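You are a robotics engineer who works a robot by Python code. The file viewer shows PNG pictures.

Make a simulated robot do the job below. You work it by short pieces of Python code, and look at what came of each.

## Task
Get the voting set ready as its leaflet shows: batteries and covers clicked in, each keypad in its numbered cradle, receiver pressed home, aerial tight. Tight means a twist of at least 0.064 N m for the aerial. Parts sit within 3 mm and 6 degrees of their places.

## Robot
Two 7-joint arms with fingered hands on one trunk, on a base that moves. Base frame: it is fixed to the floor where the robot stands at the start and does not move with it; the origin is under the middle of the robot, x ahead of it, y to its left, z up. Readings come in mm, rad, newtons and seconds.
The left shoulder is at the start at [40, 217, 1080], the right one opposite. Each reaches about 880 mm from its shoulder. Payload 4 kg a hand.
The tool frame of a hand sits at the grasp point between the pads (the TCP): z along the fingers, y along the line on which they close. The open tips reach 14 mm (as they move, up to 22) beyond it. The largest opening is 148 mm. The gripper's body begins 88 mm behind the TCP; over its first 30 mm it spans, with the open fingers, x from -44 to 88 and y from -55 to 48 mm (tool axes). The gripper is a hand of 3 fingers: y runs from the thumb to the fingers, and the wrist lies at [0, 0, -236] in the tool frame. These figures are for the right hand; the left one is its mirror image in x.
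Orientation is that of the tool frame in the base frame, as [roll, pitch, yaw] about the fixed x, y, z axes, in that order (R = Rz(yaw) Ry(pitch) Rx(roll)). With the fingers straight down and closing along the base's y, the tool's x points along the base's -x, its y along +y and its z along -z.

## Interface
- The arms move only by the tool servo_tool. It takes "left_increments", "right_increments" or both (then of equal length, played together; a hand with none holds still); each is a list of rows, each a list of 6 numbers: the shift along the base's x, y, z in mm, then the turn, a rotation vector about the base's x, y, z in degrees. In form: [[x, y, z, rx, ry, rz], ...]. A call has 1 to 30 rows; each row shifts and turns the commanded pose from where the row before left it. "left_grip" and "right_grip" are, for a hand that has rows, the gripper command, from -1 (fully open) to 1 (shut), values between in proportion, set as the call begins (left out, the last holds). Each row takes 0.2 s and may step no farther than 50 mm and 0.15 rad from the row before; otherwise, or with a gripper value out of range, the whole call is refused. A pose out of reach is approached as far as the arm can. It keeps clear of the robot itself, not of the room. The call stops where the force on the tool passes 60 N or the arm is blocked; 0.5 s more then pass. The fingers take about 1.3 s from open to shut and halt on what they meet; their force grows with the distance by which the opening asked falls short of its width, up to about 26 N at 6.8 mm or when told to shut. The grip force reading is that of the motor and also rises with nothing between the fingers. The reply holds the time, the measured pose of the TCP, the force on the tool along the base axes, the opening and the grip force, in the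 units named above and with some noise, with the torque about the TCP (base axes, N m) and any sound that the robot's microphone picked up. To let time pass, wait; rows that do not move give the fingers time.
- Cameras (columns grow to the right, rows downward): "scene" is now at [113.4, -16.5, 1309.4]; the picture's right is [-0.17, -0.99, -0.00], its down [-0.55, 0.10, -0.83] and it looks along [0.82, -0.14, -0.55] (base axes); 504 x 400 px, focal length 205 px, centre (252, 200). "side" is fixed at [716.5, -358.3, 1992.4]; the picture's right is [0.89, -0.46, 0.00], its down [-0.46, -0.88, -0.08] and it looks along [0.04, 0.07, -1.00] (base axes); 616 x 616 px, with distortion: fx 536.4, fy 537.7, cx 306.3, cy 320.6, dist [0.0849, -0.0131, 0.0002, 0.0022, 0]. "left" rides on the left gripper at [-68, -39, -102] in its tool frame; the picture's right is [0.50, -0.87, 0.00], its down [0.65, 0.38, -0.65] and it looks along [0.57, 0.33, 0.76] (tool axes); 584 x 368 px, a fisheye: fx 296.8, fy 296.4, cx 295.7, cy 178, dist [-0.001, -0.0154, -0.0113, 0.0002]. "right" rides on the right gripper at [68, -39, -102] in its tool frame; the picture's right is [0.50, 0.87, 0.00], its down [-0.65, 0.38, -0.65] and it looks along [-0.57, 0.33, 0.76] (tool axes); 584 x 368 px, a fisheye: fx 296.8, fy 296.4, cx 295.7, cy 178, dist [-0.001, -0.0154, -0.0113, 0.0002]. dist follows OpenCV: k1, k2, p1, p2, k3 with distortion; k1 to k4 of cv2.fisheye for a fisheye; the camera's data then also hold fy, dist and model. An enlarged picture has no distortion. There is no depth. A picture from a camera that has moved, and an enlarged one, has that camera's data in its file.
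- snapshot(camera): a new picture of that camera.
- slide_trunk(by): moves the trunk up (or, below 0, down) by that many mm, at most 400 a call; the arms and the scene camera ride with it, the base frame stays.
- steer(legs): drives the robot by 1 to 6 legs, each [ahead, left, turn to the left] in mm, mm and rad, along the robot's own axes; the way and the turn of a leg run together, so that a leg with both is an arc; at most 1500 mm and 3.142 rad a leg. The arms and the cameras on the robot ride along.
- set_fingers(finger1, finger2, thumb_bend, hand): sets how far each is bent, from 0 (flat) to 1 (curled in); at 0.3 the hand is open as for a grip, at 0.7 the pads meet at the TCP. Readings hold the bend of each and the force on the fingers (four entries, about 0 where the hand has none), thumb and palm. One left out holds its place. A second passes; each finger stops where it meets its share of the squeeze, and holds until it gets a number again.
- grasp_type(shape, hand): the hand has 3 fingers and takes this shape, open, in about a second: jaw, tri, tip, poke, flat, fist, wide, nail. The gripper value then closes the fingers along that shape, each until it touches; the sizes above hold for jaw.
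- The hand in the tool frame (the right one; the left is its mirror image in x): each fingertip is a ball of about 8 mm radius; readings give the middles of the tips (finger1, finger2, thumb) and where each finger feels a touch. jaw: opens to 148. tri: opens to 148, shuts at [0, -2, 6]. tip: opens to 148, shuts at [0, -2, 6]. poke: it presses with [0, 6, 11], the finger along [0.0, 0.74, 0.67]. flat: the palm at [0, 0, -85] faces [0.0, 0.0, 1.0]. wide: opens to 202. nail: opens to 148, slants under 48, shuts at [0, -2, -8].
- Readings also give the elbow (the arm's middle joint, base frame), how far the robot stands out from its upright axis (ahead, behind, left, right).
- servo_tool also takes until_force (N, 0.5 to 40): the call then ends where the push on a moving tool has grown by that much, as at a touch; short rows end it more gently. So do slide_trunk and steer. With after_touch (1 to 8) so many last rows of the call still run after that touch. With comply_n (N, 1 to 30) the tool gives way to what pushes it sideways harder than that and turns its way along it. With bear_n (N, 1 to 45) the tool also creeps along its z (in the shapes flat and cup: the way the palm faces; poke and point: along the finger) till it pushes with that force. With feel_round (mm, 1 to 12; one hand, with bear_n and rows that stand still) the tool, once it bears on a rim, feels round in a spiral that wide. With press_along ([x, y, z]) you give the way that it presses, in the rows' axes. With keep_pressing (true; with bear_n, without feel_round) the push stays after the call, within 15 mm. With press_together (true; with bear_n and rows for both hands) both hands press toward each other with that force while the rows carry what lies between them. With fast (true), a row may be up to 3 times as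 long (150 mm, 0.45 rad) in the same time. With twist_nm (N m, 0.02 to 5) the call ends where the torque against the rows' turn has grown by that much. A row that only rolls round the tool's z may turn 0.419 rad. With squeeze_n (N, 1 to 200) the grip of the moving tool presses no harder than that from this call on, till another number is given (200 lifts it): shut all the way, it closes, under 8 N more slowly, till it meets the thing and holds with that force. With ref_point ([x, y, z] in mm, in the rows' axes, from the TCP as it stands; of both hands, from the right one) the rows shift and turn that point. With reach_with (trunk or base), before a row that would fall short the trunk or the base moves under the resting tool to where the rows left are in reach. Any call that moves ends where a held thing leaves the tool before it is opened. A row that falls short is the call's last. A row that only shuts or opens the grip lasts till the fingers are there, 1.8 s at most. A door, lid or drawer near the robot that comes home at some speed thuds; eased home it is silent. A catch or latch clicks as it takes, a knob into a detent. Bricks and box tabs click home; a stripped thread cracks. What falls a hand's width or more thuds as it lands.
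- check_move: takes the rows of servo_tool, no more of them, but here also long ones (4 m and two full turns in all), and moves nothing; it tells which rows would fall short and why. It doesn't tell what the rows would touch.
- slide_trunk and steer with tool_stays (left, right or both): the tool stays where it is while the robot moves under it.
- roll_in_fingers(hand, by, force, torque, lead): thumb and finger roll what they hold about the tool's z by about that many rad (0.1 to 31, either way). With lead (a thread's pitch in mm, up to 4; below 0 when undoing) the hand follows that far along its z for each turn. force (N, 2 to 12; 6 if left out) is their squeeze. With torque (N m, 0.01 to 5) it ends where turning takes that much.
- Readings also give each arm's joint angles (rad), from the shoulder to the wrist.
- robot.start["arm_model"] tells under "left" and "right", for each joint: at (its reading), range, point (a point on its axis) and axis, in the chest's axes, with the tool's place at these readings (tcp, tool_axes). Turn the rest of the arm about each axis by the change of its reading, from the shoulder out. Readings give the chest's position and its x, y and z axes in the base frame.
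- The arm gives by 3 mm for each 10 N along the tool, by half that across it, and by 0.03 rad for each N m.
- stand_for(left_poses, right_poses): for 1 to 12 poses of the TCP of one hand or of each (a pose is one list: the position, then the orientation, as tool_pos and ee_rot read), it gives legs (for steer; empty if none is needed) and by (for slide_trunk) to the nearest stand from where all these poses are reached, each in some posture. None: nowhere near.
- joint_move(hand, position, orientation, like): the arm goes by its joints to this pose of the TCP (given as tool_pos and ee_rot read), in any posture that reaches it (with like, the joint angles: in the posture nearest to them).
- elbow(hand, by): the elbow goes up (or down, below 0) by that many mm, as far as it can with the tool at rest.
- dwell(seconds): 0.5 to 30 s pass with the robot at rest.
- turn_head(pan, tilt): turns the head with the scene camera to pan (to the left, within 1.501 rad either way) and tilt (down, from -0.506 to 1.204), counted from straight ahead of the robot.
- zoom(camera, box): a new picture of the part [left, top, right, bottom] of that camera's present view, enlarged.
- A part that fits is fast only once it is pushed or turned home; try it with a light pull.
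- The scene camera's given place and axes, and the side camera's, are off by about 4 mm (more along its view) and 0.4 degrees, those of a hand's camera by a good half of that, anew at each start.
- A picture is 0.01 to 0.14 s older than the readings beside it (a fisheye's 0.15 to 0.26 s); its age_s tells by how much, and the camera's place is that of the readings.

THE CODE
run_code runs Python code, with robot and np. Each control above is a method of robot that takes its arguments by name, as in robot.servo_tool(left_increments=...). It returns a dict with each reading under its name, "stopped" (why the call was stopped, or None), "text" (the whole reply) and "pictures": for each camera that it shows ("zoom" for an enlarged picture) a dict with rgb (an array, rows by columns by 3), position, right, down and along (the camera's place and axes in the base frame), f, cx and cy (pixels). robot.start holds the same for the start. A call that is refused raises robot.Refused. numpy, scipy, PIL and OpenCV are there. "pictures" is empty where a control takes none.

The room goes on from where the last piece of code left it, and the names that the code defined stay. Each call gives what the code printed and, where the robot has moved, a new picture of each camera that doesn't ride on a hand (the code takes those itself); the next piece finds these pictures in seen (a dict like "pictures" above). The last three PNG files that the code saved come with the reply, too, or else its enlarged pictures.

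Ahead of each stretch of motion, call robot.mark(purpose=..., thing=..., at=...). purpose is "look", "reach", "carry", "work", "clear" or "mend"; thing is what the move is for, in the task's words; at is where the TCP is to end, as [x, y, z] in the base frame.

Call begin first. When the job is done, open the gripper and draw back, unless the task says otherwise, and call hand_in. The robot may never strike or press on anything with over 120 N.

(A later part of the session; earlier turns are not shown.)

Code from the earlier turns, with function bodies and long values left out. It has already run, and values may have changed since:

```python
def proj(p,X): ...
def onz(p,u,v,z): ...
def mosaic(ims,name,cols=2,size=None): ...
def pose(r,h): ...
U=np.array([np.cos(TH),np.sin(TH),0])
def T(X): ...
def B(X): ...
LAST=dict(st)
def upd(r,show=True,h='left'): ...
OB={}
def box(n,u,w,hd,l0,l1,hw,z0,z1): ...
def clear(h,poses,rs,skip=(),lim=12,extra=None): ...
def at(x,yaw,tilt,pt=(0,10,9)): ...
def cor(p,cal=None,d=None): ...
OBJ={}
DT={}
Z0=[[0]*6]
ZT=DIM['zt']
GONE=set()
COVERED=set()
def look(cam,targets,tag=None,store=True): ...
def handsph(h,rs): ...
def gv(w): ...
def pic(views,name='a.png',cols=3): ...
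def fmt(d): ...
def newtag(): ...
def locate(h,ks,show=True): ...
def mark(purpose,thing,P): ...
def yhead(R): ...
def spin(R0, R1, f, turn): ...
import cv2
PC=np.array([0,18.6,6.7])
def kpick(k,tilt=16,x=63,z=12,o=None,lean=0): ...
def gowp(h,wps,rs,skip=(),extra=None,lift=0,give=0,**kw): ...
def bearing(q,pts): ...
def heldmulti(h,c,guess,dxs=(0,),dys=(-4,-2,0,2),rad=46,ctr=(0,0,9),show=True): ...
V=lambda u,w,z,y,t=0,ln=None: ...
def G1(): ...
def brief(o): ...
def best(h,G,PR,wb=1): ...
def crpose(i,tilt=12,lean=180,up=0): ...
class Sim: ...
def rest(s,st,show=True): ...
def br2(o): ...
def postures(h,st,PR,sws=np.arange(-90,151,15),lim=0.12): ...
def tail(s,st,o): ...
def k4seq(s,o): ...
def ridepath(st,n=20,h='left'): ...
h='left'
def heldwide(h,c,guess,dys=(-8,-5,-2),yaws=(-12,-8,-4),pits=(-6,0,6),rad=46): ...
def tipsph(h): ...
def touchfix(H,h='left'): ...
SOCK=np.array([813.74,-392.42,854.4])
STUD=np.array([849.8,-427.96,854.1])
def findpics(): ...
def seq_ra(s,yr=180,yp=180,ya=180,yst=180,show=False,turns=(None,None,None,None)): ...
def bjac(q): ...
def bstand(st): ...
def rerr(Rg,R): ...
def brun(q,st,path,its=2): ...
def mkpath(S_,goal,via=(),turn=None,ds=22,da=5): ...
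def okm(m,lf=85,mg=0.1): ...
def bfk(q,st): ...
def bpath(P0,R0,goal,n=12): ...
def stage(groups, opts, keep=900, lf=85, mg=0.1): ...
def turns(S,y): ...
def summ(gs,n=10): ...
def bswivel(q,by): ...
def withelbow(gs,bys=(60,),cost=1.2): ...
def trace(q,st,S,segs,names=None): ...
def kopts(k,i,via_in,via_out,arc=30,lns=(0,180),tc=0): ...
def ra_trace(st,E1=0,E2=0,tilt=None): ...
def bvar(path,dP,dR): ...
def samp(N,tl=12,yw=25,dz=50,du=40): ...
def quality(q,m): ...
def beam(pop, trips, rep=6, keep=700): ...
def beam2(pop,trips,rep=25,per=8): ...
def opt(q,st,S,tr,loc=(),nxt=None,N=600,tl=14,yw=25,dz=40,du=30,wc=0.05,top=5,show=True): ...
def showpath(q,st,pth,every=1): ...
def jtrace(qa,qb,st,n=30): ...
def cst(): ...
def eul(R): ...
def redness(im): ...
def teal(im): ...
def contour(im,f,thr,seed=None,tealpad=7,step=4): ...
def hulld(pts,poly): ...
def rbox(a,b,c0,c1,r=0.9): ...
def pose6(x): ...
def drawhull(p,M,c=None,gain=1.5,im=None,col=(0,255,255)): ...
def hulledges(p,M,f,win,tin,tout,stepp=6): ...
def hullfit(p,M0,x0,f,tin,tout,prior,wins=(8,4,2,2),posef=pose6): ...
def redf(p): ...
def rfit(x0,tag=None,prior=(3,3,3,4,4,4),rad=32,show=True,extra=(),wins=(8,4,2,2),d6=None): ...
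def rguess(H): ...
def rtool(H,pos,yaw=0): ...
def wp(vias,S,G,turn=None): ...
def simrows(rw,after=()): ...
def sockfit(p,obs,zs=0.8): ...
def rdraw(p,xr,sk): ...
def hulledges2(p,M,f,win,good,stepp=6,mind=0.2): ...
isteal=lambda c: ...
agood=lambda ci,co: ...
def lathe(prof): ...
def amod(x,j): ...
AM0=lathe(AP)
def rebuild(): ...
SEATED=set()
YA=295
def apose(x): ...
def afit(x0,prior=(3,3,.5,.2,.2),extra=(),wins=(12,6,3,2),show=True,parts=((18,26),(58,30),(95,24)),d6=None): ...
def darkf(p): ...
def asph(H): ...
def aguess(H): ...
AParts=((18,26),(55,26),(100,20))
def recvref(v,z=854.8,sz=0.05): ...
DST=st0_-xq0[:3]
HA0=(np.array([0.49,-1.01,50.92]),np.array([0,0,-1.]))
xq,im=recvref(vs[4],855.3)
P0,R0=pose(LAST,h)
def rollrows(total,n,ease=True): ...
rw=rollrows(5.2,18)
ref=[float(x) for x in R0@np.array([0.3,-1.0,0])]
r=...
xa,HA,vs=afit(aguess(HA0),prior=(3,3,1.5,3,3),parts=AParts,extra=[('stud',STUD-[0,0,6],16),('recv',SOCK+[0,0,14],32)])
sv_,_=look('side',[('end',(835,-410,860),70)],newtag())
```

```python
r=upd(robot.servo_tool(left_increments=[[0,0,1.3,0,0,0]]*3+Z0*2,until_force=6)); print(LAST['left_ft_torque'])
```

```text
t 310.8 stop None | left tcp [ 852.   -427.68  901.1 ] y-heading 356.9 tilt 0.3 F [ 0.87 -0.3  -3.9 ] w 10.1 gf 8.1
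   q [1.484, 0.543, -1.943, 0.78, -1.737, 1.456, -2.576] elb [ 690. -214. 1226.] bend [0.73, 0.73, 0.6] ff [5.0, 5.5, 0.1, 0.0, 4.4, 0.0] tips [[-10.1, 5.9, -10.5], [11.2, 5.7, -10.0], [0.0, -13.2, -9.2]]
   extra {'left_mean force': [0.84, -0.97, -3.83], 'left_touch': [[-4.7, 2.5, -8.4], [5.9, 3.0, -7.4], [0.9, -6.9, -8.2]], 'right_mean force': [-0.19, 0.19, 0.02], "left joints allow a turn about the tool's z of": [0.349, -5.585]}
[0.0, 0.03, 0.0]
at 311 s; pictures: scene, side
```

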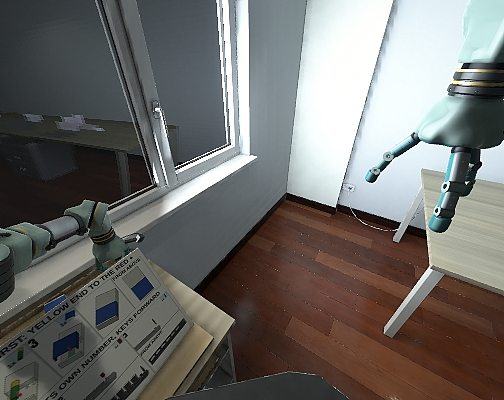

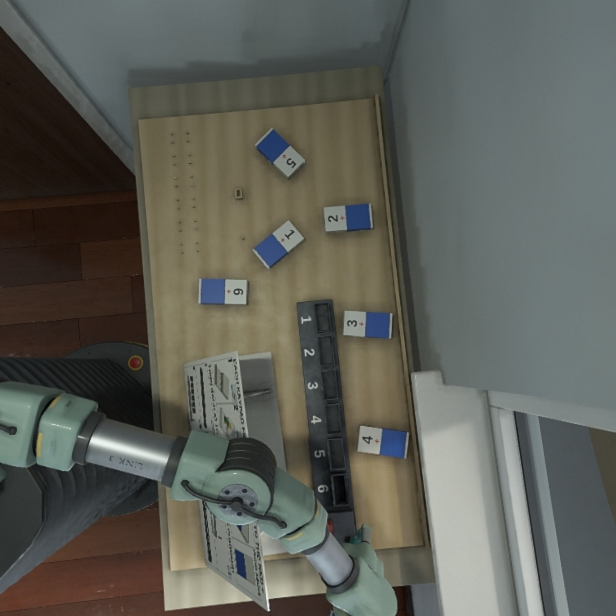

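```python
try:
    r=upd(robot.roll_in_fingers(hand='left',by=9.0,force=6,torque=0.08,lead=1.0)); print(r['text'][:200],'...',r['text'][-500:]); print(LAST['left_ft_torque'])
except robot.Refused as ex: print('refused',ex)
xa,HA,vs=afit(np.r_[xa[:2],848.5,0,0],prior=(3,3,2,3,3),parts=AParts,extra=[('stud',STUD-[0,0,6],16),('recv',SOCK+[0,0,14],32)])
```

```text
t 348.1 stop None | left tcp [ 853.43 -426.13  900.2 ] y-heading 21.6 tilt 0.3 F [-0.7  -0.39 -0.4 ] w 17.5 gf 0.0
   q [1.478, 0.543, -1.934, 0.775, -1.749, 1.457, -2.147] elb [ 691. -210. 1224.] bend [0.71, 0.71, 0.58] ff [0.0, 0.0, 0.1, 0.0, 0.0, 0.0] tips [[-14.2, 8.6, -7.7], [15.3, 7.9, -8.1], [-1.1, -16.9, -8.0]]
   extra {'left_mean force': [-0.42, 0.22, 0.07], 'right_mean force': [0.01, 0.05, 0.14], 'fingers rolled': 9.006, 'strokes': 4}
time: 348.1
left_tool_pos: [632.9, -713.7, 900.2]
left_ee_rot: [3.14, -0.005, 1.565]
left_ft_force: [-0.8, -0.1, -0.4]
left_mean force: [-0.42, 0.22, 0.07]
left_ft_torque: [0.01, 0.01, 0.02]
left_widt ... gertips: [[70.8, 41.3, 6.8], [-71.3, 40.5, 6.3], [0.1, -82.3, 5.3]]
right_joint angles: [-0.04, 2.503, 0.241, 1.864, -1.162, 1.724, 1.41]
right_elbow: [-293.9, -471.4, 1563.3]
trunk travel left (down, up): [-436.0, 70.0]
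robot x, y, heading: [76.4, -247.2, -1.213]
stands out: [709.0, 276.0, 452.0, 506.0]
chest position: [79.2, -249.2, 1265.1]
chest axes: [[0.3491, -0.9371, -0.0041], [0.9371, 0.3491, 0.0001], [0.0013, -0.0039, 1.0]]
head pan, tilt: [-0.173, 0.583]
fingers rolled: 9.006
strokes: 4
[0.01, 0.01, 0.02]
aerial [ 851.92 -428.16  847.55   -0.      0.05] +- [0.03 0.09 0.15 0.14 0.03] [76, 111, 113] cost 16.8 | base in tool [-0.94 -0.92 52.31] axis [ 0.01  0.   -1.  ]
at 348 s; pictures: scene, side, a.png
```

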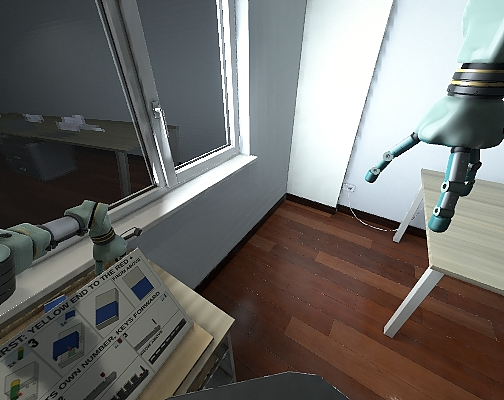

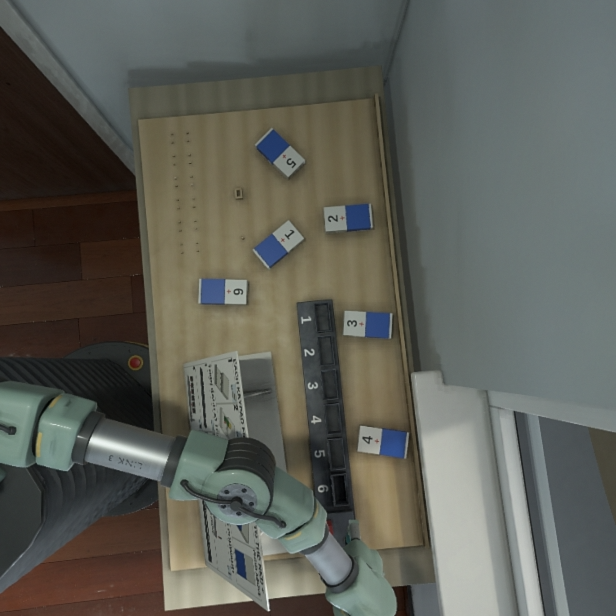

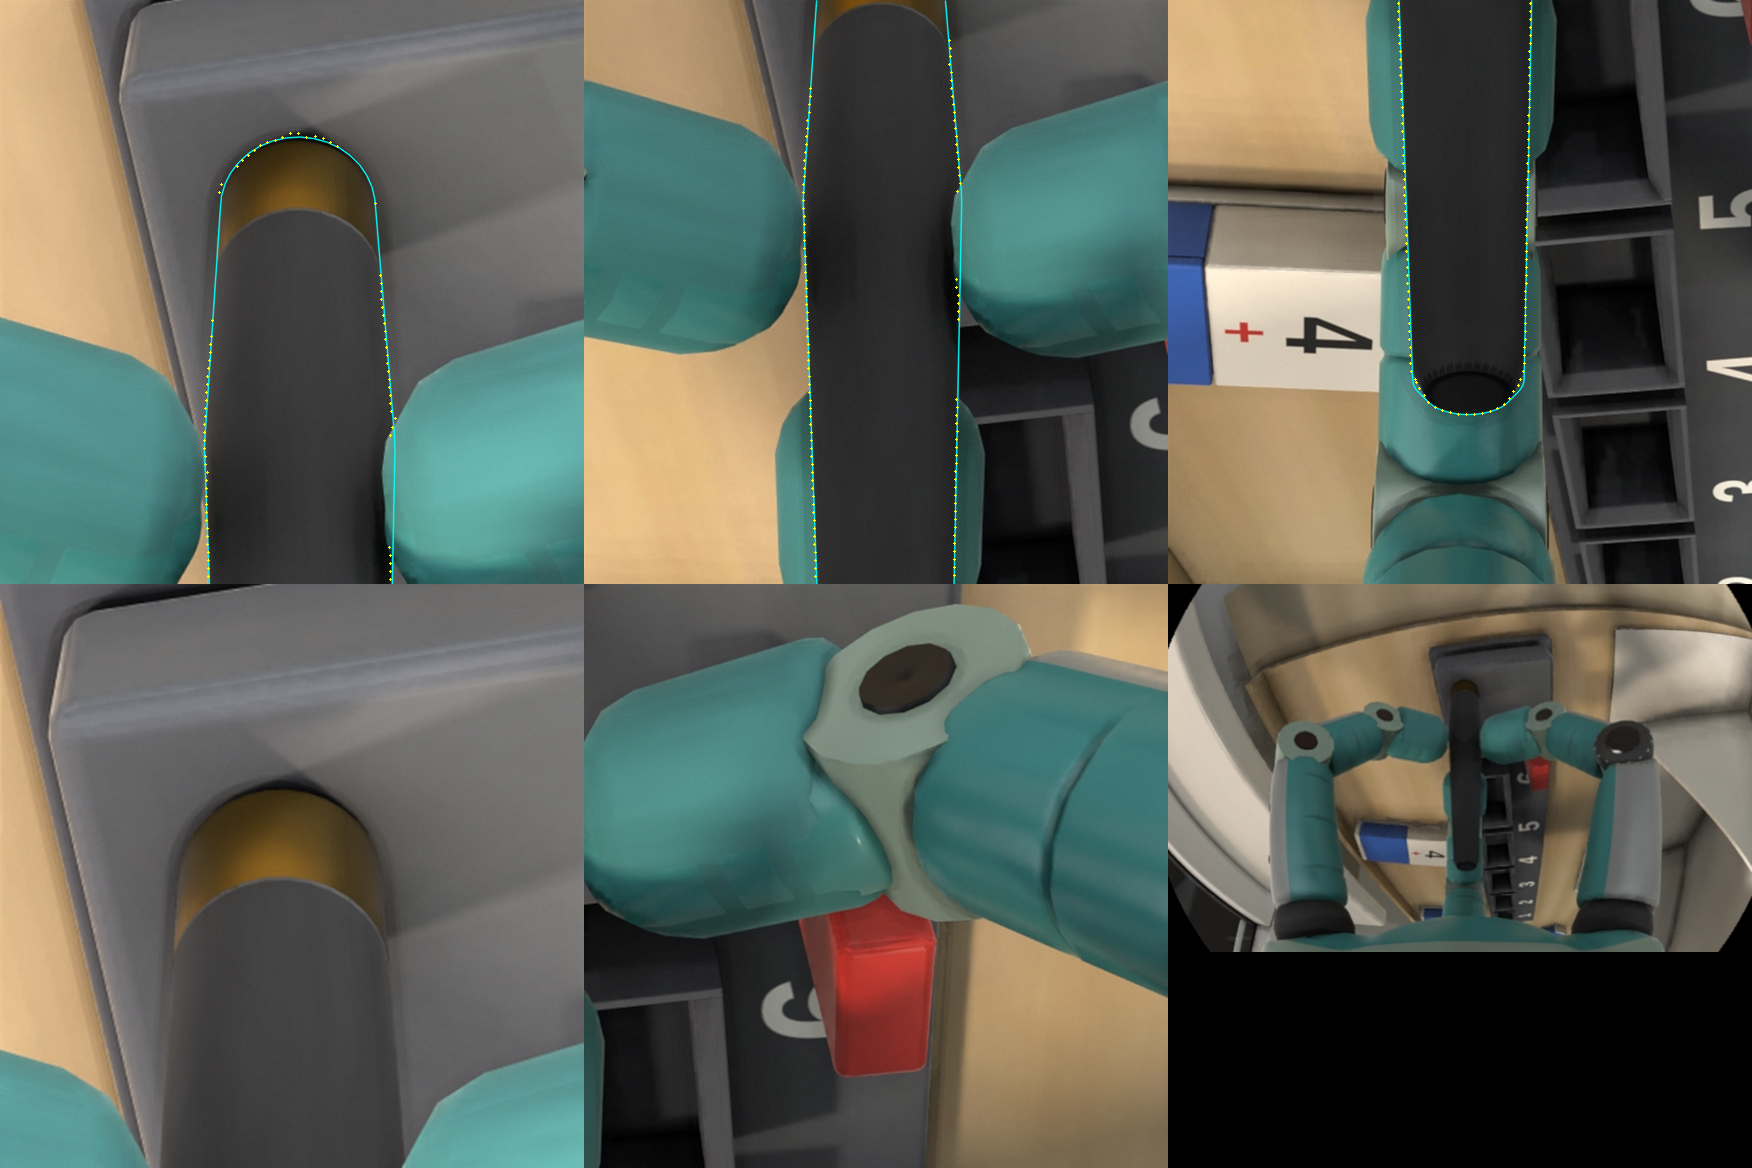

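```python
AX=np.array([0.3,-1.0,0])
def stroke(tw=0.05,sq=8,n=16,fix=None,still=1,maxturn=None):
    q7=LAST['left_joint angles'][6]; back=2.72-q7; P0,R0=pose(LAST,h); ref=[float(x) for x in R0@AX]
    pre=[[float(x) for x in np.r_[(R0@np.array(fix,float) if fix is not None else np.zeros(3)),0,0,0]]]+Z0*(still-1)
    nb=int(np.ceil(back/0.40+1.25)); r=robot.servo_tool(left_increments=pre+rollrows(-back,nb),left_grip=gv(24),ref_point=ref); upd(r,False)
    r=robot.servo_tool(left_increments=Z0,left_grip=1,squeeze_n=sq); upd(r,False); y0=yhead(pose(LAST,h)[1]); z0=LAST['left_tool_pos'][2]; print('gripped',LAST['time'],LAST['left_finger forces'],LAST['left_width'],'F',LAST['left_ft_force'],'q7',LAST['left_joint angles'][6])
    P0,R0=pose(LAST,h); ref=[float(x) for x in R0@AX]; turn=maxturn or (LAST['left_joint angles'][6]+2.75)
    r=robot.servo_tool(left_increments=rollrows(turn,n),bear_n=2,twist_nm=tw,ref_point=ref); upd(r); print('turned %.0f of %.0f deg, z %.1f -> %.1f'%((y0-yhead(pose(LAST,h)[1]))%360,np.degrees(turn),z0,LAST['left_tool_pos'][2]),'torque',LAST['left_ft_torque'])
    return r
r=stroke(fix=[-0.7,0.1,0])
xa,HA,vs=afit(np.r_[xa[:2],xa[2]-1,0,0],prior=(3,3,2,3,3),parts=AParts,extra=[('stud',STUD-[0,0,6],16)])
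```

```text
gripped 353.5 [5.1, 5.4, 0.0, 0.1, 4.9, 0.1] 10.8 F [0.1, 0.7, 0.2] q7 2.688
t 357.9 stop stopped in row 16 (left hand): the torque grew by the amount asked; the commanded pose is now the measured one | left tcp [ 852.95 -427.08  899.4 ] y-heading 353.6 tilt 0.5 F [1.82 1.92 3.1 ] w 10.1 gf 7.8
   q [1.482, 0.534, -1.953, 0.77, -1.731, 1.447, -2.632] elb [ 690. -214. 1226.] bend [0.73, 0.73, 0.6] ff [7.7, 6.5, 0.0, 0.0, 6.2, 0.1] tips [[-8.3, 8.4, -8.1], [11.9, 5.6, -7.7], [-0.2, -13.6, -9.4]]
   extra {'left_touch': [[-5.4, 3.0, -2.8], [5.8, 2.9, -7.2], [1.6, -8.6, -7.5]], "left joints allow a turn about the tool's z of": [0.349, -5.76], 'stopped in row 16 (left hand)': 'the torque grew by the amount asked; the commanded pose is now the measured one'}
turned 307 of 312 deg, z 899.6 -> 899.4 torque [-0.02, -0.02, 0.07]
aerial [ 851.56 -427.68  847.31    0.03   -0.12] +- [0.05 0.06 0.15 0.12 0.08] [67, 93, 121] cost 15.8 | base in tool [-0.54 -1.27 51.73] axis [ 0.  0. -1.]
at 358 s; pictures: scene, side, a.png
```

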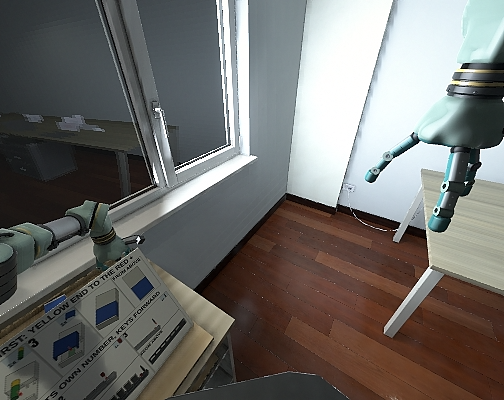

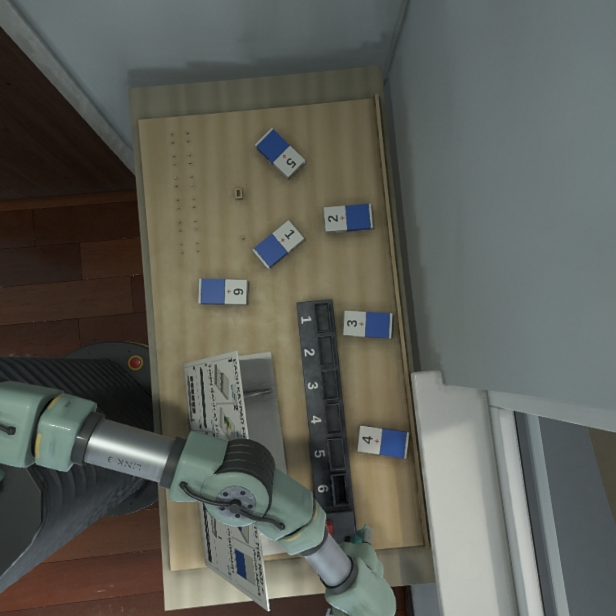

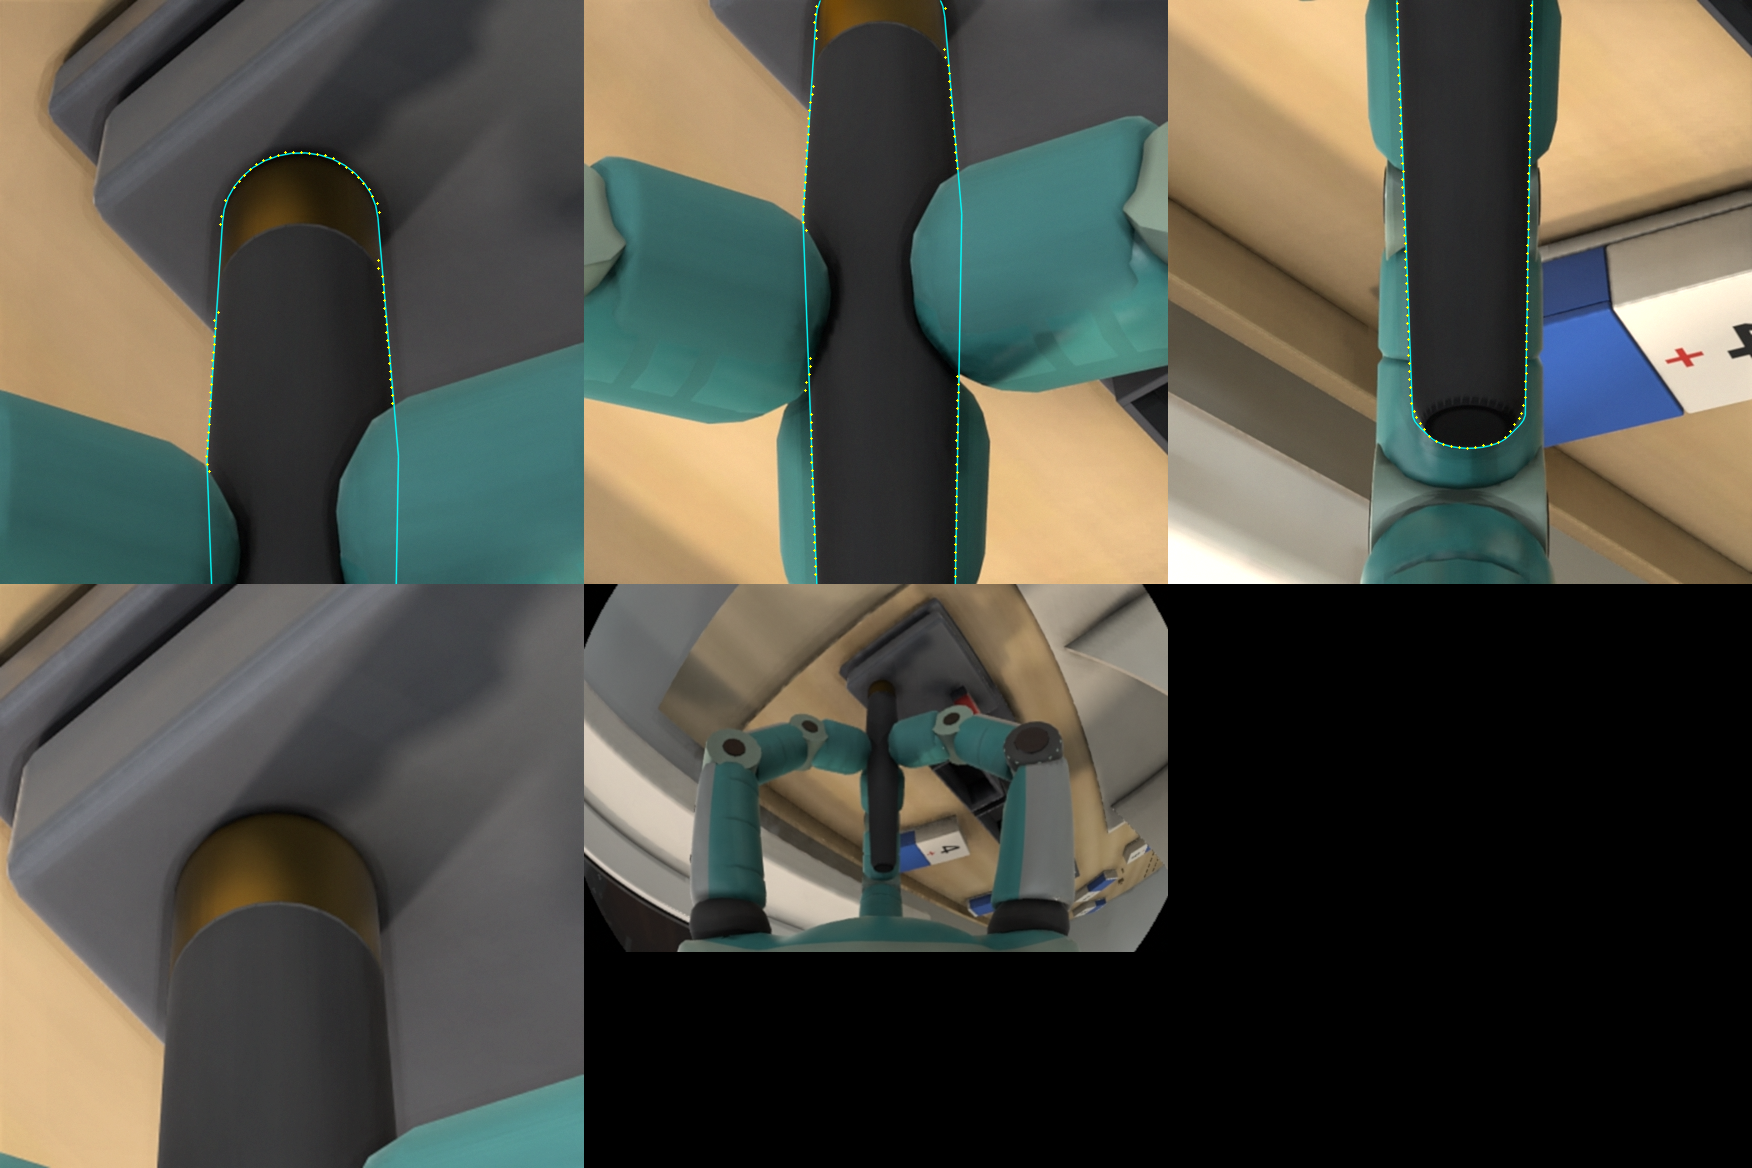

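```python
P0,R0=pose(LAST,h); y0=yhead(R0); ref=[float(x) for x in R0@AX]
r=upd(robot.servo_tool(left_increments=Z0+rollrows(0.27,9,ease=False),twist_nm=0.03,squeeze_n=14,ref_point=ref)); print('turned',(y0-yhead(pose(LAST,h)[1]))%360,LAST['left_ft_torque'])
for i in range(4):
    t_=robot.snapshot(camera='left'); print(t_.get('left_ft_torque'),t_.get('time'))
```

```text
t 359.5 stop stopped in row 5 (left hand): the torque grew by the amount asked; the commanded pose is now the measured one | left tcp [ 853.19 -427.41  899.2 ] y-heading 349.3 tilt 0.6 F [ 1.04 -0.44  0.6 ] w 10.6 gf 14.2
   q [1.482, 0.531, -1.957, 0.761, -1.728, 1.454, -2.714] elb [ 689. -215. 1224.] bend [0.73, 0.73, 0.6] ff [9.8, 11.5, 0.1, 0.0, 11.9, 0.1] tips [[-8.7, 7.1, -8.2], [9.3, 7.6, -8.7], [0.1, -13.1, -9.3]]
   extra {'left_touch': [[-5.1, 2.4, -2.8], [7.0, 2.8, -2.5], [1.0, -8.0, -4.5]], "left joints allow a turn about the tool's z of": [0.175, -5.76], 'stopped in row 5 (left hand)': 'the torque grew by the amount asked; the commanded pose is now the measured one'}
turned 4.351724758562739 [-0.03, 0.0, 0.11]
None None
None None
None None
None None
at 359 s; pictures: scene, side
```

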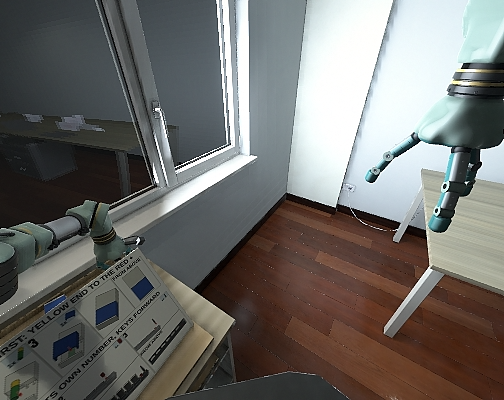

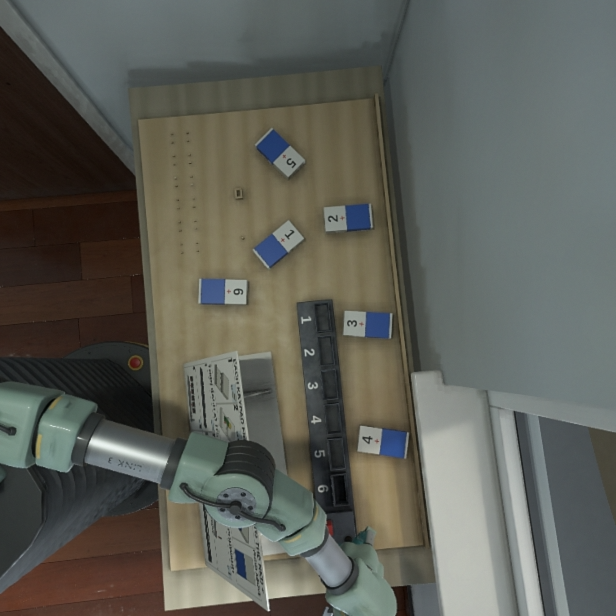

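```python
def bestpost(st,G,show=True,nm=''):
    o=[x for x in postures(h,st,G,sws=np.arange(-120,0,5),lim=0.02) if x[2]==1 and x[4][2]<0]
    if not o:
        if show: print('  ',nm,'none')
        return None
    x=max(o,key=lambda x:min(x[3]/0.4,(x[6]-55)/50,1.2)-0.8*abs(x[4][0]-1.5))
    if show: print('  ',nm,x[4].round(2),'mg %.2f lf %.0f'%(x[3],x[6]),x[5].round())
    return x[4]
def kup(k,ln=0,arc=35,tilt=0,z=112):
    o=OBJ[k]; a_=np.radians(o[2]); return at((o[0]+(63-arc)*np.cos(a_),o[1]+(63-arc)*np.sin(a_),ZT+z),o[2]+ln,tilt,PC)
for st in [cst(),np.array([166,-80,-52,1265.])]:
    print(st)
    for k in ['k4','k3','k6','k1','k2','k5']:
        for ln in (0,180):
            if ln and k in('k4','k3','k2'): continue
            bestpost(st,kpick(k,15 if ln==0 else 4,lean=ln),nm='%s ln%d pick'%(k,ln)); bestpost(st,kup(k,ln),nm='        up')
    for i in (1,3,4,6):
        for y in (180,0): bestpost(st,crpose(i,0,y),nm='cr%d y%d'%(i,y))
```

```text
[ 163.09 -200.86  -47.6  1265.1 ]
   k4 ln0 pick [ 1.41  0.99 -2.06  1.18 -1.89  0.92  0.67] mg 0.50 lf 112 [ 709.  -45. 1217.]
           up [ 1.5   0.75 -2.07  0.5  -1.55  1.52 -0.16] mg 0.13 lf 153 [ 709. -134. 1233.]
   k3 ln0 pick [ 1.22  1.46 -1.93  1.27 -1.74  0.76  0.34] mg 0.64 lf 138 [ 654.  118. 1233.]
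           up [ 1.52  1.28 -1.99  0.78 -1.66  1.47 -0.3 ] mg 0.46 lf 177 [ 689.   53. 1247.]
   k6 ln0 pick [ 1.5   1.86 -2.26  1.76 -1.88  1.24 -2.93] mg 0.07 lf 136 [ 554.  222. 1252.]
           up [ 1.03  2.18 -1.81  2.22 -2.01  0.98 -2.63] mg 0.37 lf 177 [ 472.  252. 1355.]
   k6 ln180 pick [ 1.2   1.89 -2.11  1.91 -2.08  0.76  0.67] mg 0.46 lf 135 [ 549.  225. 1284.]
           up [ 1.43  2.17 -1.89  2.11 -2.13  1.38  0.29] mg 0.40 lf 163 [ 461.  268. 1280.]
   k1 ln0 pick [ 1.15  1.5  -2.48  0.72 -0.66  1.3   2.89] mg 0.08 lf 223 [ 637.  141. 1226.]
           up [ 1.46  2.05 -1.87  1.57 -1.91  1.39 -2.61] mg 0.39 lf 251 [ 502.  252. 1272.]
   k1 ln180 pick [ 0.91  1.68 -2.    1.1  -1.05  0.76  0.3 ] mg 0.57 lf 248 [ 607.  179. 1263.]
           up [ 1.49  1.97 -1.89  1.38 -1.86  1.41  0.39] mg 0.59 lf 276 [ 525.  240. 1266.]
   k2 ln0 pick [ 0.9   1.52 -2.14  0.74 -0.45  0.72 -0.75] mg 0.39 lf 227 [ 633.  146. 1225.]
           up none
   k5 ln0 pick none
           up none
   k5 ln180 pick none
           up none
   cr1 y180 [ 0.86  1.6  -1.27  1.38 -1.87  1.4   0.19] mg 0.97 lf 182 [ 631.  152. 1261.]
   cr1 y0 [ 1.24  1.68 -1.65  1.57 -1.92  1.38 -2.83] mg 0.17 lf 166 [ 611.  175. 1267.]
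   cr3 y180 [ 1.47  1.36 -1.8   1.44 -1.97  1.47  0.49] mg 0.76 lf 150 [ 678.   78. 1248.]
   cr3 y0 [ 1.5   1.42 -1.84  1.62 -2.02  1.46 -2.52] mg 0.48 lf 139 [ 667.   99. 1252.]
   cr4 y180 [ 1.5   1.2  -1.84  1.39 -1.96  1.47  0.59] mg 0.73 lf 152 [ 698.   25. 1247.]
   cr4 y0 [ 1.53  1.26 -1.87  1.58 -2.01  1.46 -2.41] mg 0.60 lf 143 [ 692.   44. 1251.]
   cr6 y180 [ 1.5   0.84 -1.83  1.11 -1.91  1.5   0.65] mg 0.73 lf 150 [ 713. -105. 1239.]
   cr6 y0 [ 1.52  0.89 -1.86  1.32 -1.95  1.48 -2.32] mg 0.68 lf 143 [ 714.  -86. 1245.]
[ 166.  -80.  -52. 1265.]
   k4 ln0 pick [ 1.4   0.81 -2.06  1.   -1.83  0.97  0.71] mg 0.51 lf 111 [ 717.  -30. 1207.]
           up none
   k3 ln0 pick [ 1.23  1.4  -1.88  1.39 -1.99  0.88  0.67] mg 0.68 lf 160 [ 691.  178. 1227.]
           up [ 1.51  1.26 -1.9   0.95 -1.78  1.48 -0.02] mg 0.66 lf 211 [ 712.  125. 1248.]
   k6 ln0 pick [ 1.07  1.71 -1.91  1.94 -1.85  1.07 -2.5 ] mg 0.50 lf 136 [ 633.  270. 1267.]
           up [ 1.45  2.08 -1.95  2.42 -2.33  1.44 -2.38] mg 0.25 lf 177 [ 526.  352. 1272.]
   k6 ln180 pick [ 1.23  1.78 -2.1   2.09 -2.36  0.93  1.08] mg 0.47 lf 135 [ 614.  289. 1267.]
           up [ 1.55  2.04 -1.96  2.3  -2.29  1.51  0.66] mg 0.53 lf 163 [ 541.  344. 1256.]
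   k1 ln0 pick [ 1.45  1.71 -2.3   1.22 -1.26  1.16 -2.77] mg 0.24 lf 303 [ 629.  274. 1249.]
           up [ 1.54  2.05 -1.89  1.85 -2.08  1.47 -2.25] mg 0.52 lf 251 [ 538.  346. 1260.]
   k1 ln180 pick [ 1.21  1.77 -2.07  1.46 -1.65  0.82  0.92] mg 0.49 lf 280 [ 616.  287. 1268.]
           up [ 1.55  2.01 -1.89  1.69 -2.03  1.47  0.76] mg 0.56 lf 279 [ 551.  338. 1258.]
   k2 ln0 pick [ 1.15  1.68 -2.08  1.22 -1.34  0.57  0.15] mg 0.49 lf 300 [ 636.  266. 1258.]
           up [ 1.58  1.54 -2.13  0.72 -1.56  1.45 -0.42] mg 0.37 lf 281 [ 669.  222. 1250.]
   k5 ln0 pick [ 0.86  1.58 -2.18  0.83 -0.95  1.04  1.82] mg 0.38 lf 294 [ 650.  248. 1240.]
           up [ 1.49  2.09 -1.97  1.1  -1.71  1.39  1.76] mg 0.48 lf 365 [ 525.  353. 1265.]
   k5 ln180 pick [ 0.52  1.62 -2.01  0.88 -0.24  0.85 -1.74] mg 0.55 lf 305 [ 644.  257. 1253.]
           up [ 1.48  2.02 -1.96  1.09 -1.71  1.39 -1.32] mg 0.55 lf 359 [ 546.  341. 1265.]
   cr1 y180 [ 1.15  1.53 -1.49  1.5  -1.99  1.47  0.46] mg 0.87 lf 197 [ 672.  216. 1249.]
   cr1 y0 [ 1.83  1.6  -2.18  1.68 -2.04  1.46 -2.56] mg 0.39 lf 172 [ 659.  236. 1253.]
   cr3 y180 [ 1.5   1.22 -1.84  1.41 -1.97  1.47  0.67] mg 0.73 lf 163 [ 716.  109. 1247.]
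   cr3 y0 [ 1.53  1.26 -1.87  1.59 -2.01  1.46 -2.32] mg 0.68 lf 149 [ 712.  126. 1251.]
   cr4 y180 [ 1.5   1.04 -1.84  1.28 -1.94  1.49  0.71] mg 0.73 lf 160 [ 725.   45. 1244.]
   cr4 y0 [ 1.52  1.08 -1.87  1.47 -1.98  1.47 -2.27] mg 0.70 lf 150 [ 724.   61. 1248.]
   cr6 y180 [ 1.49  0.59 -1.92  0.72 -1.76  1.51  0.57] mg 0.37 lf 141 [ 697. -115. 1232.]
   cr6 y0 [ 1.49  0.67 -1.84  1.01 -1.89  1.52 -2.36] mg 0.65 lf 139 [ 707.  -86. 1235.]
at 359 s; pictures: none, as the robot has not moved
```

```python
GONE.add('aerial2'); _rb4=rebuild
def rebuild():
    _rb4(); I=np.eye(3); OB['dock']=(np.array([831.,-186,816.7]),np.array([41.,260,5.2]),I); OB['cradles']=(np.array([843.7,-147.4,835.5]),np.array([16.3,212,13.9]),I); OB['block']=(np.array([831.,-407.5,828]),np.array([35.,35,16]),I)
    for k in COVERED:
        if int(k[1]) in SEATED or k in LIFTED:
            for n_ in [n_ for n_ in OB if n_.startswith(k)]: OB.pop(n_)
        else: o=OBJ[k]; box(k+'all',o[0],o[1],o[2],-31,73,27,ZT,ZT+22.5)
LIFTED=set(); rebuild(); print([n_ for n_ in OB if n_.startswith('k4')])
for k in ('k4','k3','k2'):
    for rr,tl in [(46.5,21),(50,19),(50,21),(53,18)]:
        G=kpick(k,tl); rs=[(rr,6)]*3; S=handsph(h,rs)[20:23]; th=min((T(G[0]+G[1]@s_[:3])[2]-s_[3]-ZT-22.5) for s_ in S)
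        print(k,rr,tl,'thumb over %.1f'%th,fmt(clear(h,[G],rs,skip=(k,),lim=14)))
```

```text
['k4h', 'k4e', 'k4f', 'k4p1', 'k4p2', 'k4all']
k4 46.5 21 thumb over 5.5 {'dock': 6.2, 'table': 3.0, 'cradles': 1.7}
k4 50 19 thumb over 4.5 {'dock': 4.7, 'table': 2.6, 'cradles': 2.3}
k4 50 21 thumb over 6.7 {'dock': 4.3, 'table': 2.4, 'cradles': 0.9}
k4 53 18 thumb over 4.3 {'dock': 3.2, 'table': 2.2, 'cradles': 2.4}
k3 46.5 21 thumb over 5.5 {'dock': 3.9, 'table': 3.0, 'cradles': -0.2}
k3 50 19 thumb over 4.5 {'dock': 2.5, 'table': 2.6, 'cradles': 0.6}
k3 50 21 thumb over 6.7 {'dock': 2.2, 'table': 2.4, 'cradles': -0.8}
k3 53 18 thumb over 4.3 {'dock': 0.8, 'table': 2.2, 'cradles': 0.8}
k2 46.5 21 thumb over 5.5 {'table': 3.0}
k2 50 19 thumb over 4.5 {'table': 2.6}
k2 50 21 thumb over 6.7 {'table': 2.4}
k2 53 18 thumb over 4.3 {'table': 2.2}
at 359 s; pictures: none, as the robot has not moved
```

```python
for k in ('k4','k3'):
    for x_,tl,rt in [(63,15,65),(60,15,65),(57,15,65),(60,12.5,80),(63,12.5,80),(55,21,46.5)]:
        G=kpick(k,tl,x=x_,z=11.6); rs=[(44 if rt>50 else rt,6)]*2+[(rt,6)]; S=handsph(h,rs)[20:23]; th=min((T(G[0]+G[1]@s_[:3])[2]-s_[3]-ZT-22.5) for s_ in S)
        print(k,x_,tl,rt,'thumb over %.1f'%th,fmt(clear(h,[G],rs,skip=(k,'table'),lim=14)))
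S=pose(LAST,h); Gp=kpick('k4',15.5,x=59,z=11.6); Gh=(Gp[0]+[0,0,38],Gp[1]); rs=[(46.5,6)]*3
vias=[tuple(T(S[0])+[0,0,40]),tuple(T(S[0])+[2,4,78]),(880,-370,975),(915,-280,925),tuple(T(Gh[0])+[0,-5,12])]
wps=wp(vias,S,Gh,turn=177); wps[0]=(wps[0][0],spin(S[1],Gh[1],0.02,177))
rw=gowp(h,wps,rs,w=0.14); print(np.array(rw)[:8].round(1))
U4=kup('k4',0,15,5); C4=crpose(4,5,180)
simrows(rw,[(Gp,[],None),(U4,[],None),((C4[0]+[0,0,45],C4[1]),[],None),(C4,[],None)])
```

```text
k4 63 15 65 thumb over 3.4 {'dock': 8.4, 'sill': 24.7, 'cradles': 6.2}
k4 60 15 65 thumb over 3.4 {'dock': 11.0, 'sill': 21.8, 'cradles': 8.8}
k4 57 15 65 thumb over 3.4 {'dock': 13.6, 'sill': 18.9, 'cradles': 11.5}
k4 60 12.5 80 thumb over 3.1 {'dock': 11.5, 'rail': 8.6, 'sill': 7.2, 'cradles': 10.5}
k4 63 12.5 80 thumb over 3.1 {'dock': 8.9, 'rail': 10.1, 'sill': 10.1, 'cradles': 7.9}
k4 55 21 46.5 thumb over 5.1 {'dock': 12.5, 'cradles': 8.5}
k3 63 15 65 thumb over 3.4 {'dock': 5.9, 'cradles': 4.2}
k3 60 15 65 thumb over 3.4 {'dock': 8.5, 'cradles': 6.7}
k3 57 15 65 thumb over 3.4 {'dock': 11.1, 'cradles': 9.3}
k3 60 12.5 80 thumb over 3.1 {'dock': 8.9, 'rail': 10.9, 'cradles': 8.4}
k3 63 12.5 80 thumb over 3.1 {'dock': 6.4, 'rail': 12.9, 'cradles': 5.9}
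k3 55 21 46.5 thumb over 5.1 {'dock': 10.4, 'cradles': 6.3}
25 rows; clear {'recv2': (11.8, 0, 21), 'aerial2': (10.8, 30, 20)}
  chk: every row is in reach
  sim: q end [ 1.36  1.07 -1.81  1.27 -2.09  1.13  0.62] max err 0.0 elbow end [ 710.  -20. 1216.] w range -217.0 -19.0 zmin 1216.0 leaf 122
[[ 0.   0.  18.6  0.1  0.1  1.4]
 [ 0.   0.  25.3  0.1  0.4  4.3]
 [ 0.2  0.2 12.6  0.1  0.7  7.8]
 [ 0.5  0.4  9.8  0.1  0.7  7.8]
 [ 0.8  0.7  6.9  0.1  0.7  7.8]
 [ 1.   0.9  3.9  0.1  0.7  7.8]
 [ 1.5  1.3  0.8 -0.   0.7  7.8]
 [ 6.4  5.9 -0.2 -0.3  0.6  7.8]]
  sim [ 1.36  1.06 -1.81  1.25 -2.07  1.12  0.6 ] e0 lf121 mg0.24 ew-22 [ 706.  -22. 1216.]
   0      [ 1.27  1.01 -1.8   1.17 -2.04  1.03  0.62] e0 lf100 mg0.76 sp0.05 [ 705.  -34. 1195.]
   1      [ 1.5   0.97 -1.84  0.98 -1.88  1.43  0.19] e0 lf116 mg0.73 sp0.11 [ 713.  -59. 1242.]
   2      [ 1.64  1.26 -1.88  1.54 -2.07  1.55  0.67] e0 lf167 mg0.69 sp0.17 [ 692.   45. 1267.]
   3      [ 1.53  1.23 -1.88  1.5  -2.04  1.41  0.72] e0 lf149 mg0.69 sp0.07 [ 695.   36. 1251.]
at 359 s; pictures: scene, side
```

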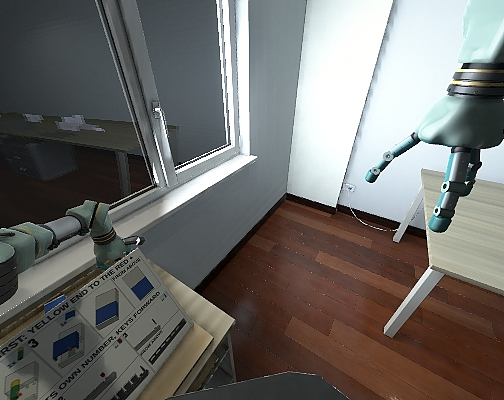

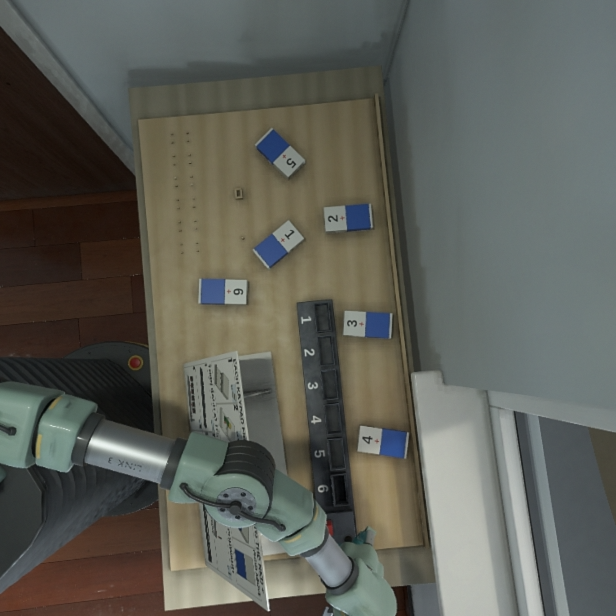

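```python
Gp=kpick('k4',21,x=55,z=11.6); Gh=(Gp[0]+[0,0,34]+U*4,Gp[1])
vias=[tuple(T(S[0])+[0,0,42]),tuple(T(S[0])+[2,4,84]),(882,-365,978),(920,-280,925),tuple(T(Gh[0])+[0,-5,12])]
wps=wp(vias,S,Gh,turn=177); wps[0]=(wps[0][0],spin(S[1],Gh[1],0.02,177))
rw=Z0*2+gowp(h,wps,rs,w=0.145)
mark('clear','aerial',S[0]+[0,0,84]); mark('reach','keypad 4',Gp[0])
r=upd(robot.servo_tool(left_increments=rw,left_grip=gv(76),squeeze_n=11))
S_=locate('left',['k4']); print(T(S_[0]))
vq,_=look(h,[('foot',(850.5,-428,850),22),('recv',(813.7,-392.4,865),35)],newtag()); vq2,_=look('side',[('foot',(849.8,-428,850),22),('end',(835,-410,880),75)],newtag()); pic(vq+vq2,'b.png',cols=2)
```

```text
24 rows; clear {'sill': (32.4, 71, 21), 'recv2': (11.8, 0, 21)}
  chk: every row is in reach
  sim: q end [ 1.33  1.09 -1.8   1.34 -2.22  1.05  0.76] max err 0.0 elbow end [ 707.  -10. 1213.] w range -217.0 -9.0 zmin 1213.0 leaf 114
t 366.7 stop None | left tcp [ 930.5  -237.69  868.8 ] y-heading 166.2 tilt 21.1 F [0.19 0.07 0.8 ] w 74.7 gf 0.0
   q [1.353, 1.103, -1.824, 1.358, -2.215, 1.051, 0.773] elb [ 703.   -7. 1212.] bend [0.5, 0.49, 0.5] ff [0.0, 0.0, 0.0, 0.0, 0.0, 0.0] tips [[-38.5, 23.6, 4.7], [40.1, 22.3, 5.9], [-0.7, -46.0, 5.7]]
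   extra {"left joints allow a turn about the tool's z of": [4.014, -2.443]}
tfix [-0.8   0.8   0.72] [ 0.    0.   -0.01] [('k4', 38, 0.03)]
[ 929.44 -238.16  868.32]
at 367 s; pictures: scene, side, a.png, b.png
```

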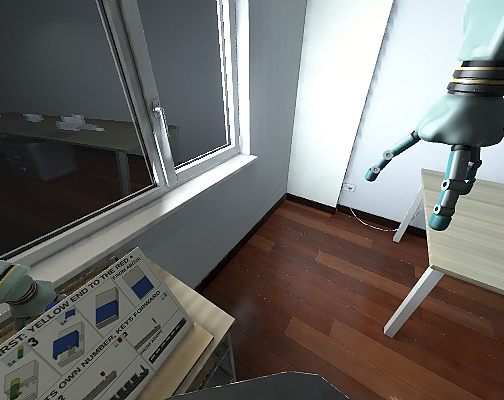

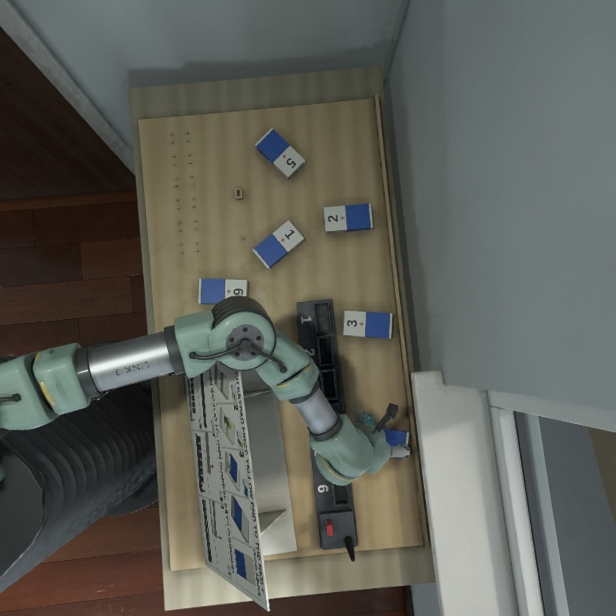

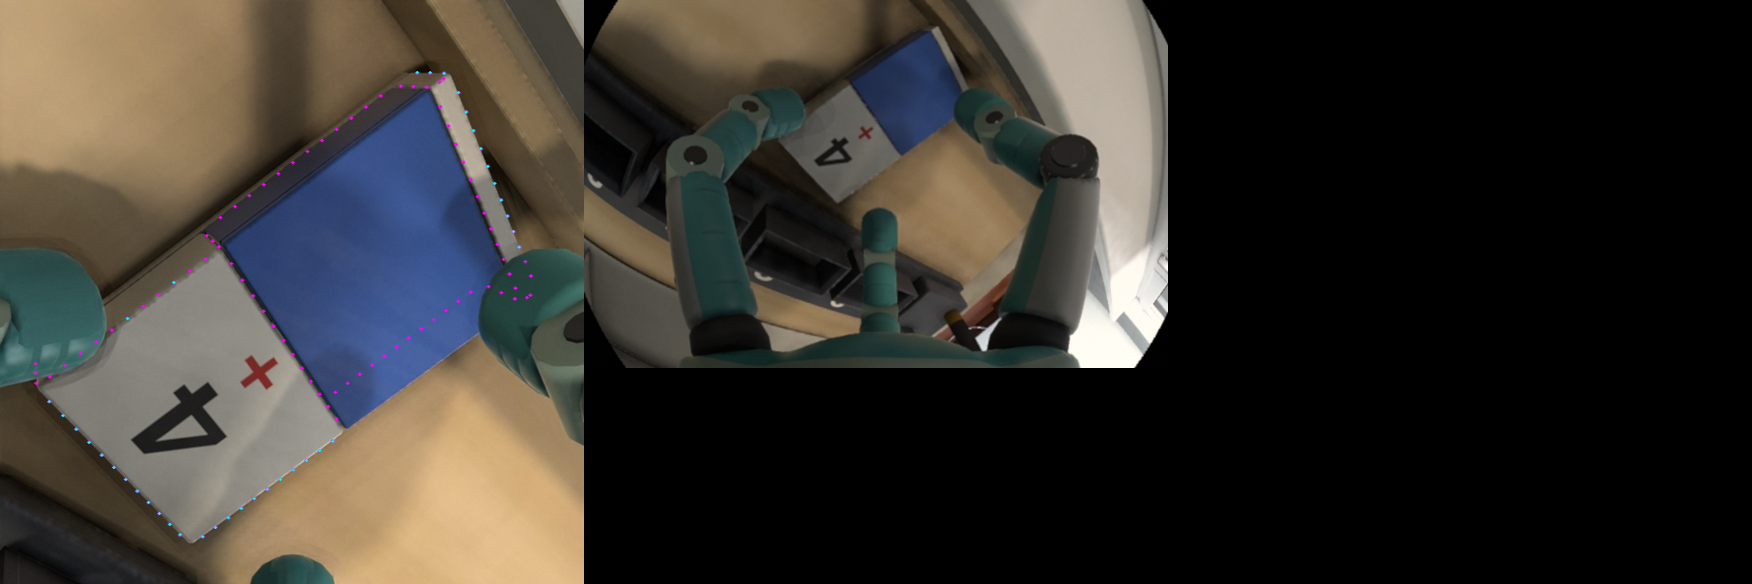

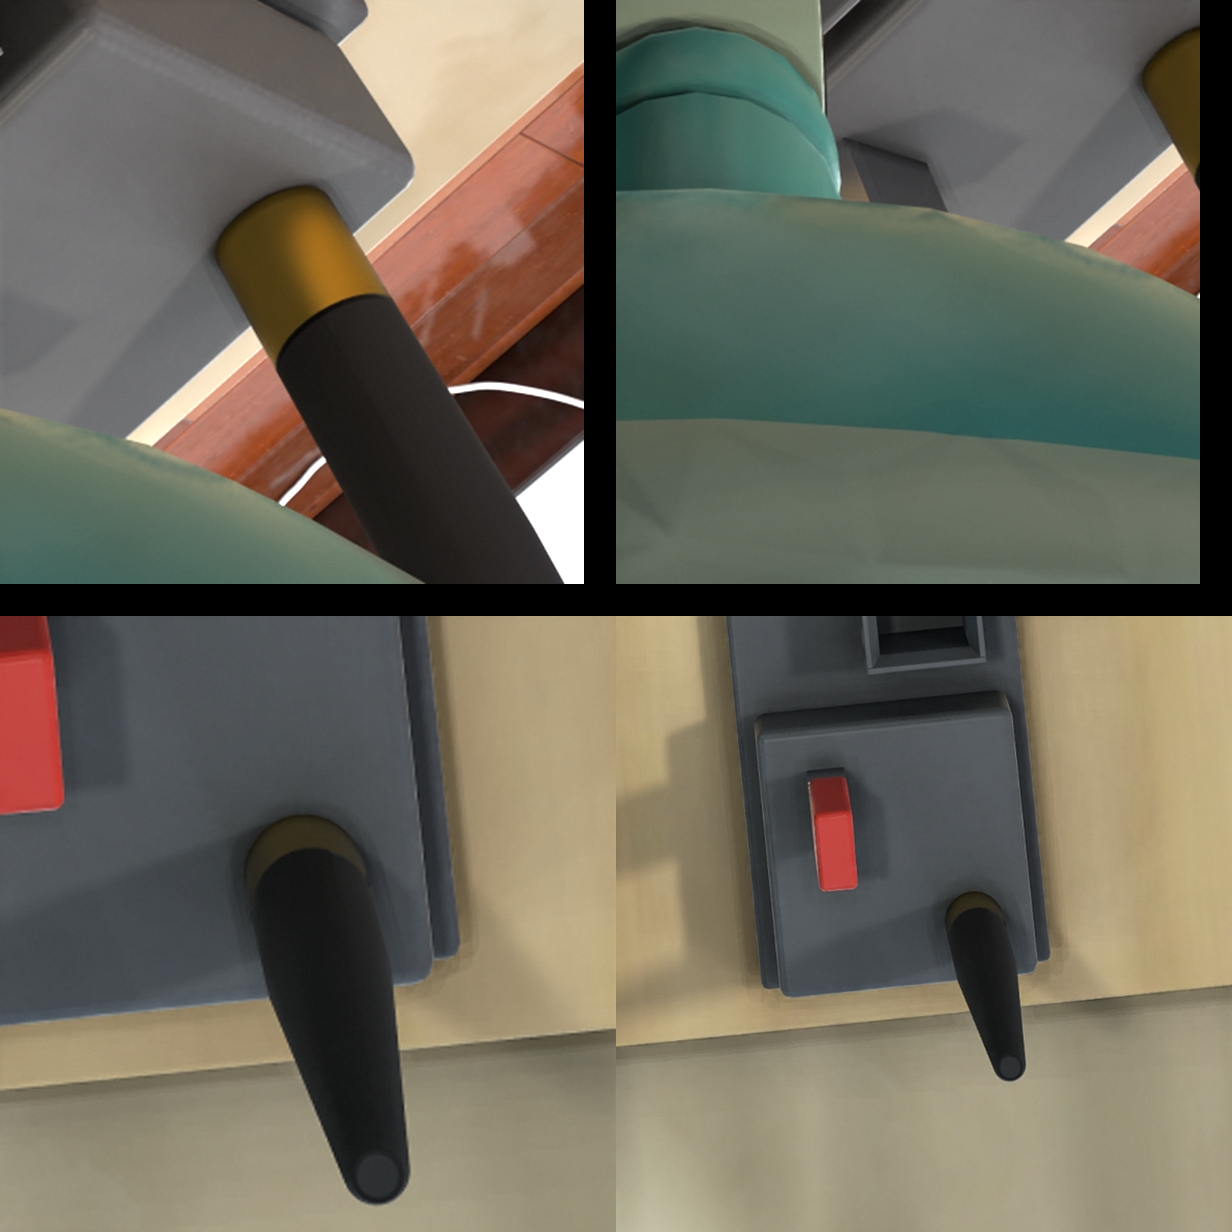

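```python
ims=[]
for v_,d6 in [(vq2[0],None),(vq[0],DT[list(DT)[-1]])]:
    p=cor(v_,None,d6); im=None
    for z_,col in [(843.8,(0,255,255)),(847,(255,0,255))]:
        im=drawhull(p,B([849.85,-427.85,z_])+AM0,im=im,col=col,gain=1.3)
    if v_['cam']=='left':
        for cx,cy in [(865.5,-373),(865.5,-442)]: u_=proj(p,[B([cx,cy,843.8])])[0]; cv2.circle(im,(int(u_[0]),int(u_[1])),3,(255,255,0),-1)
        u_=proj(p,[B([818.9,-383.5,843.8])])[0]
    ims.append(im)
mosaic(ims,'a.png')
p=cor(vq2[0]); print('tip centre from side view, on the stud axis:',[(z_,T(onz(p,378,559,z_)).round(1)) for z_ in (953,955,958)])
```

```text
tip centre from side view, on the stud axis: [(953, array([ 850.8, -428.5,  953. ])), (955, array([ 850.7, -427.8,  955. ])), (958, array([ 850.6, -426.8,  958. ]))]
at 367 s; pictures: a.png
```

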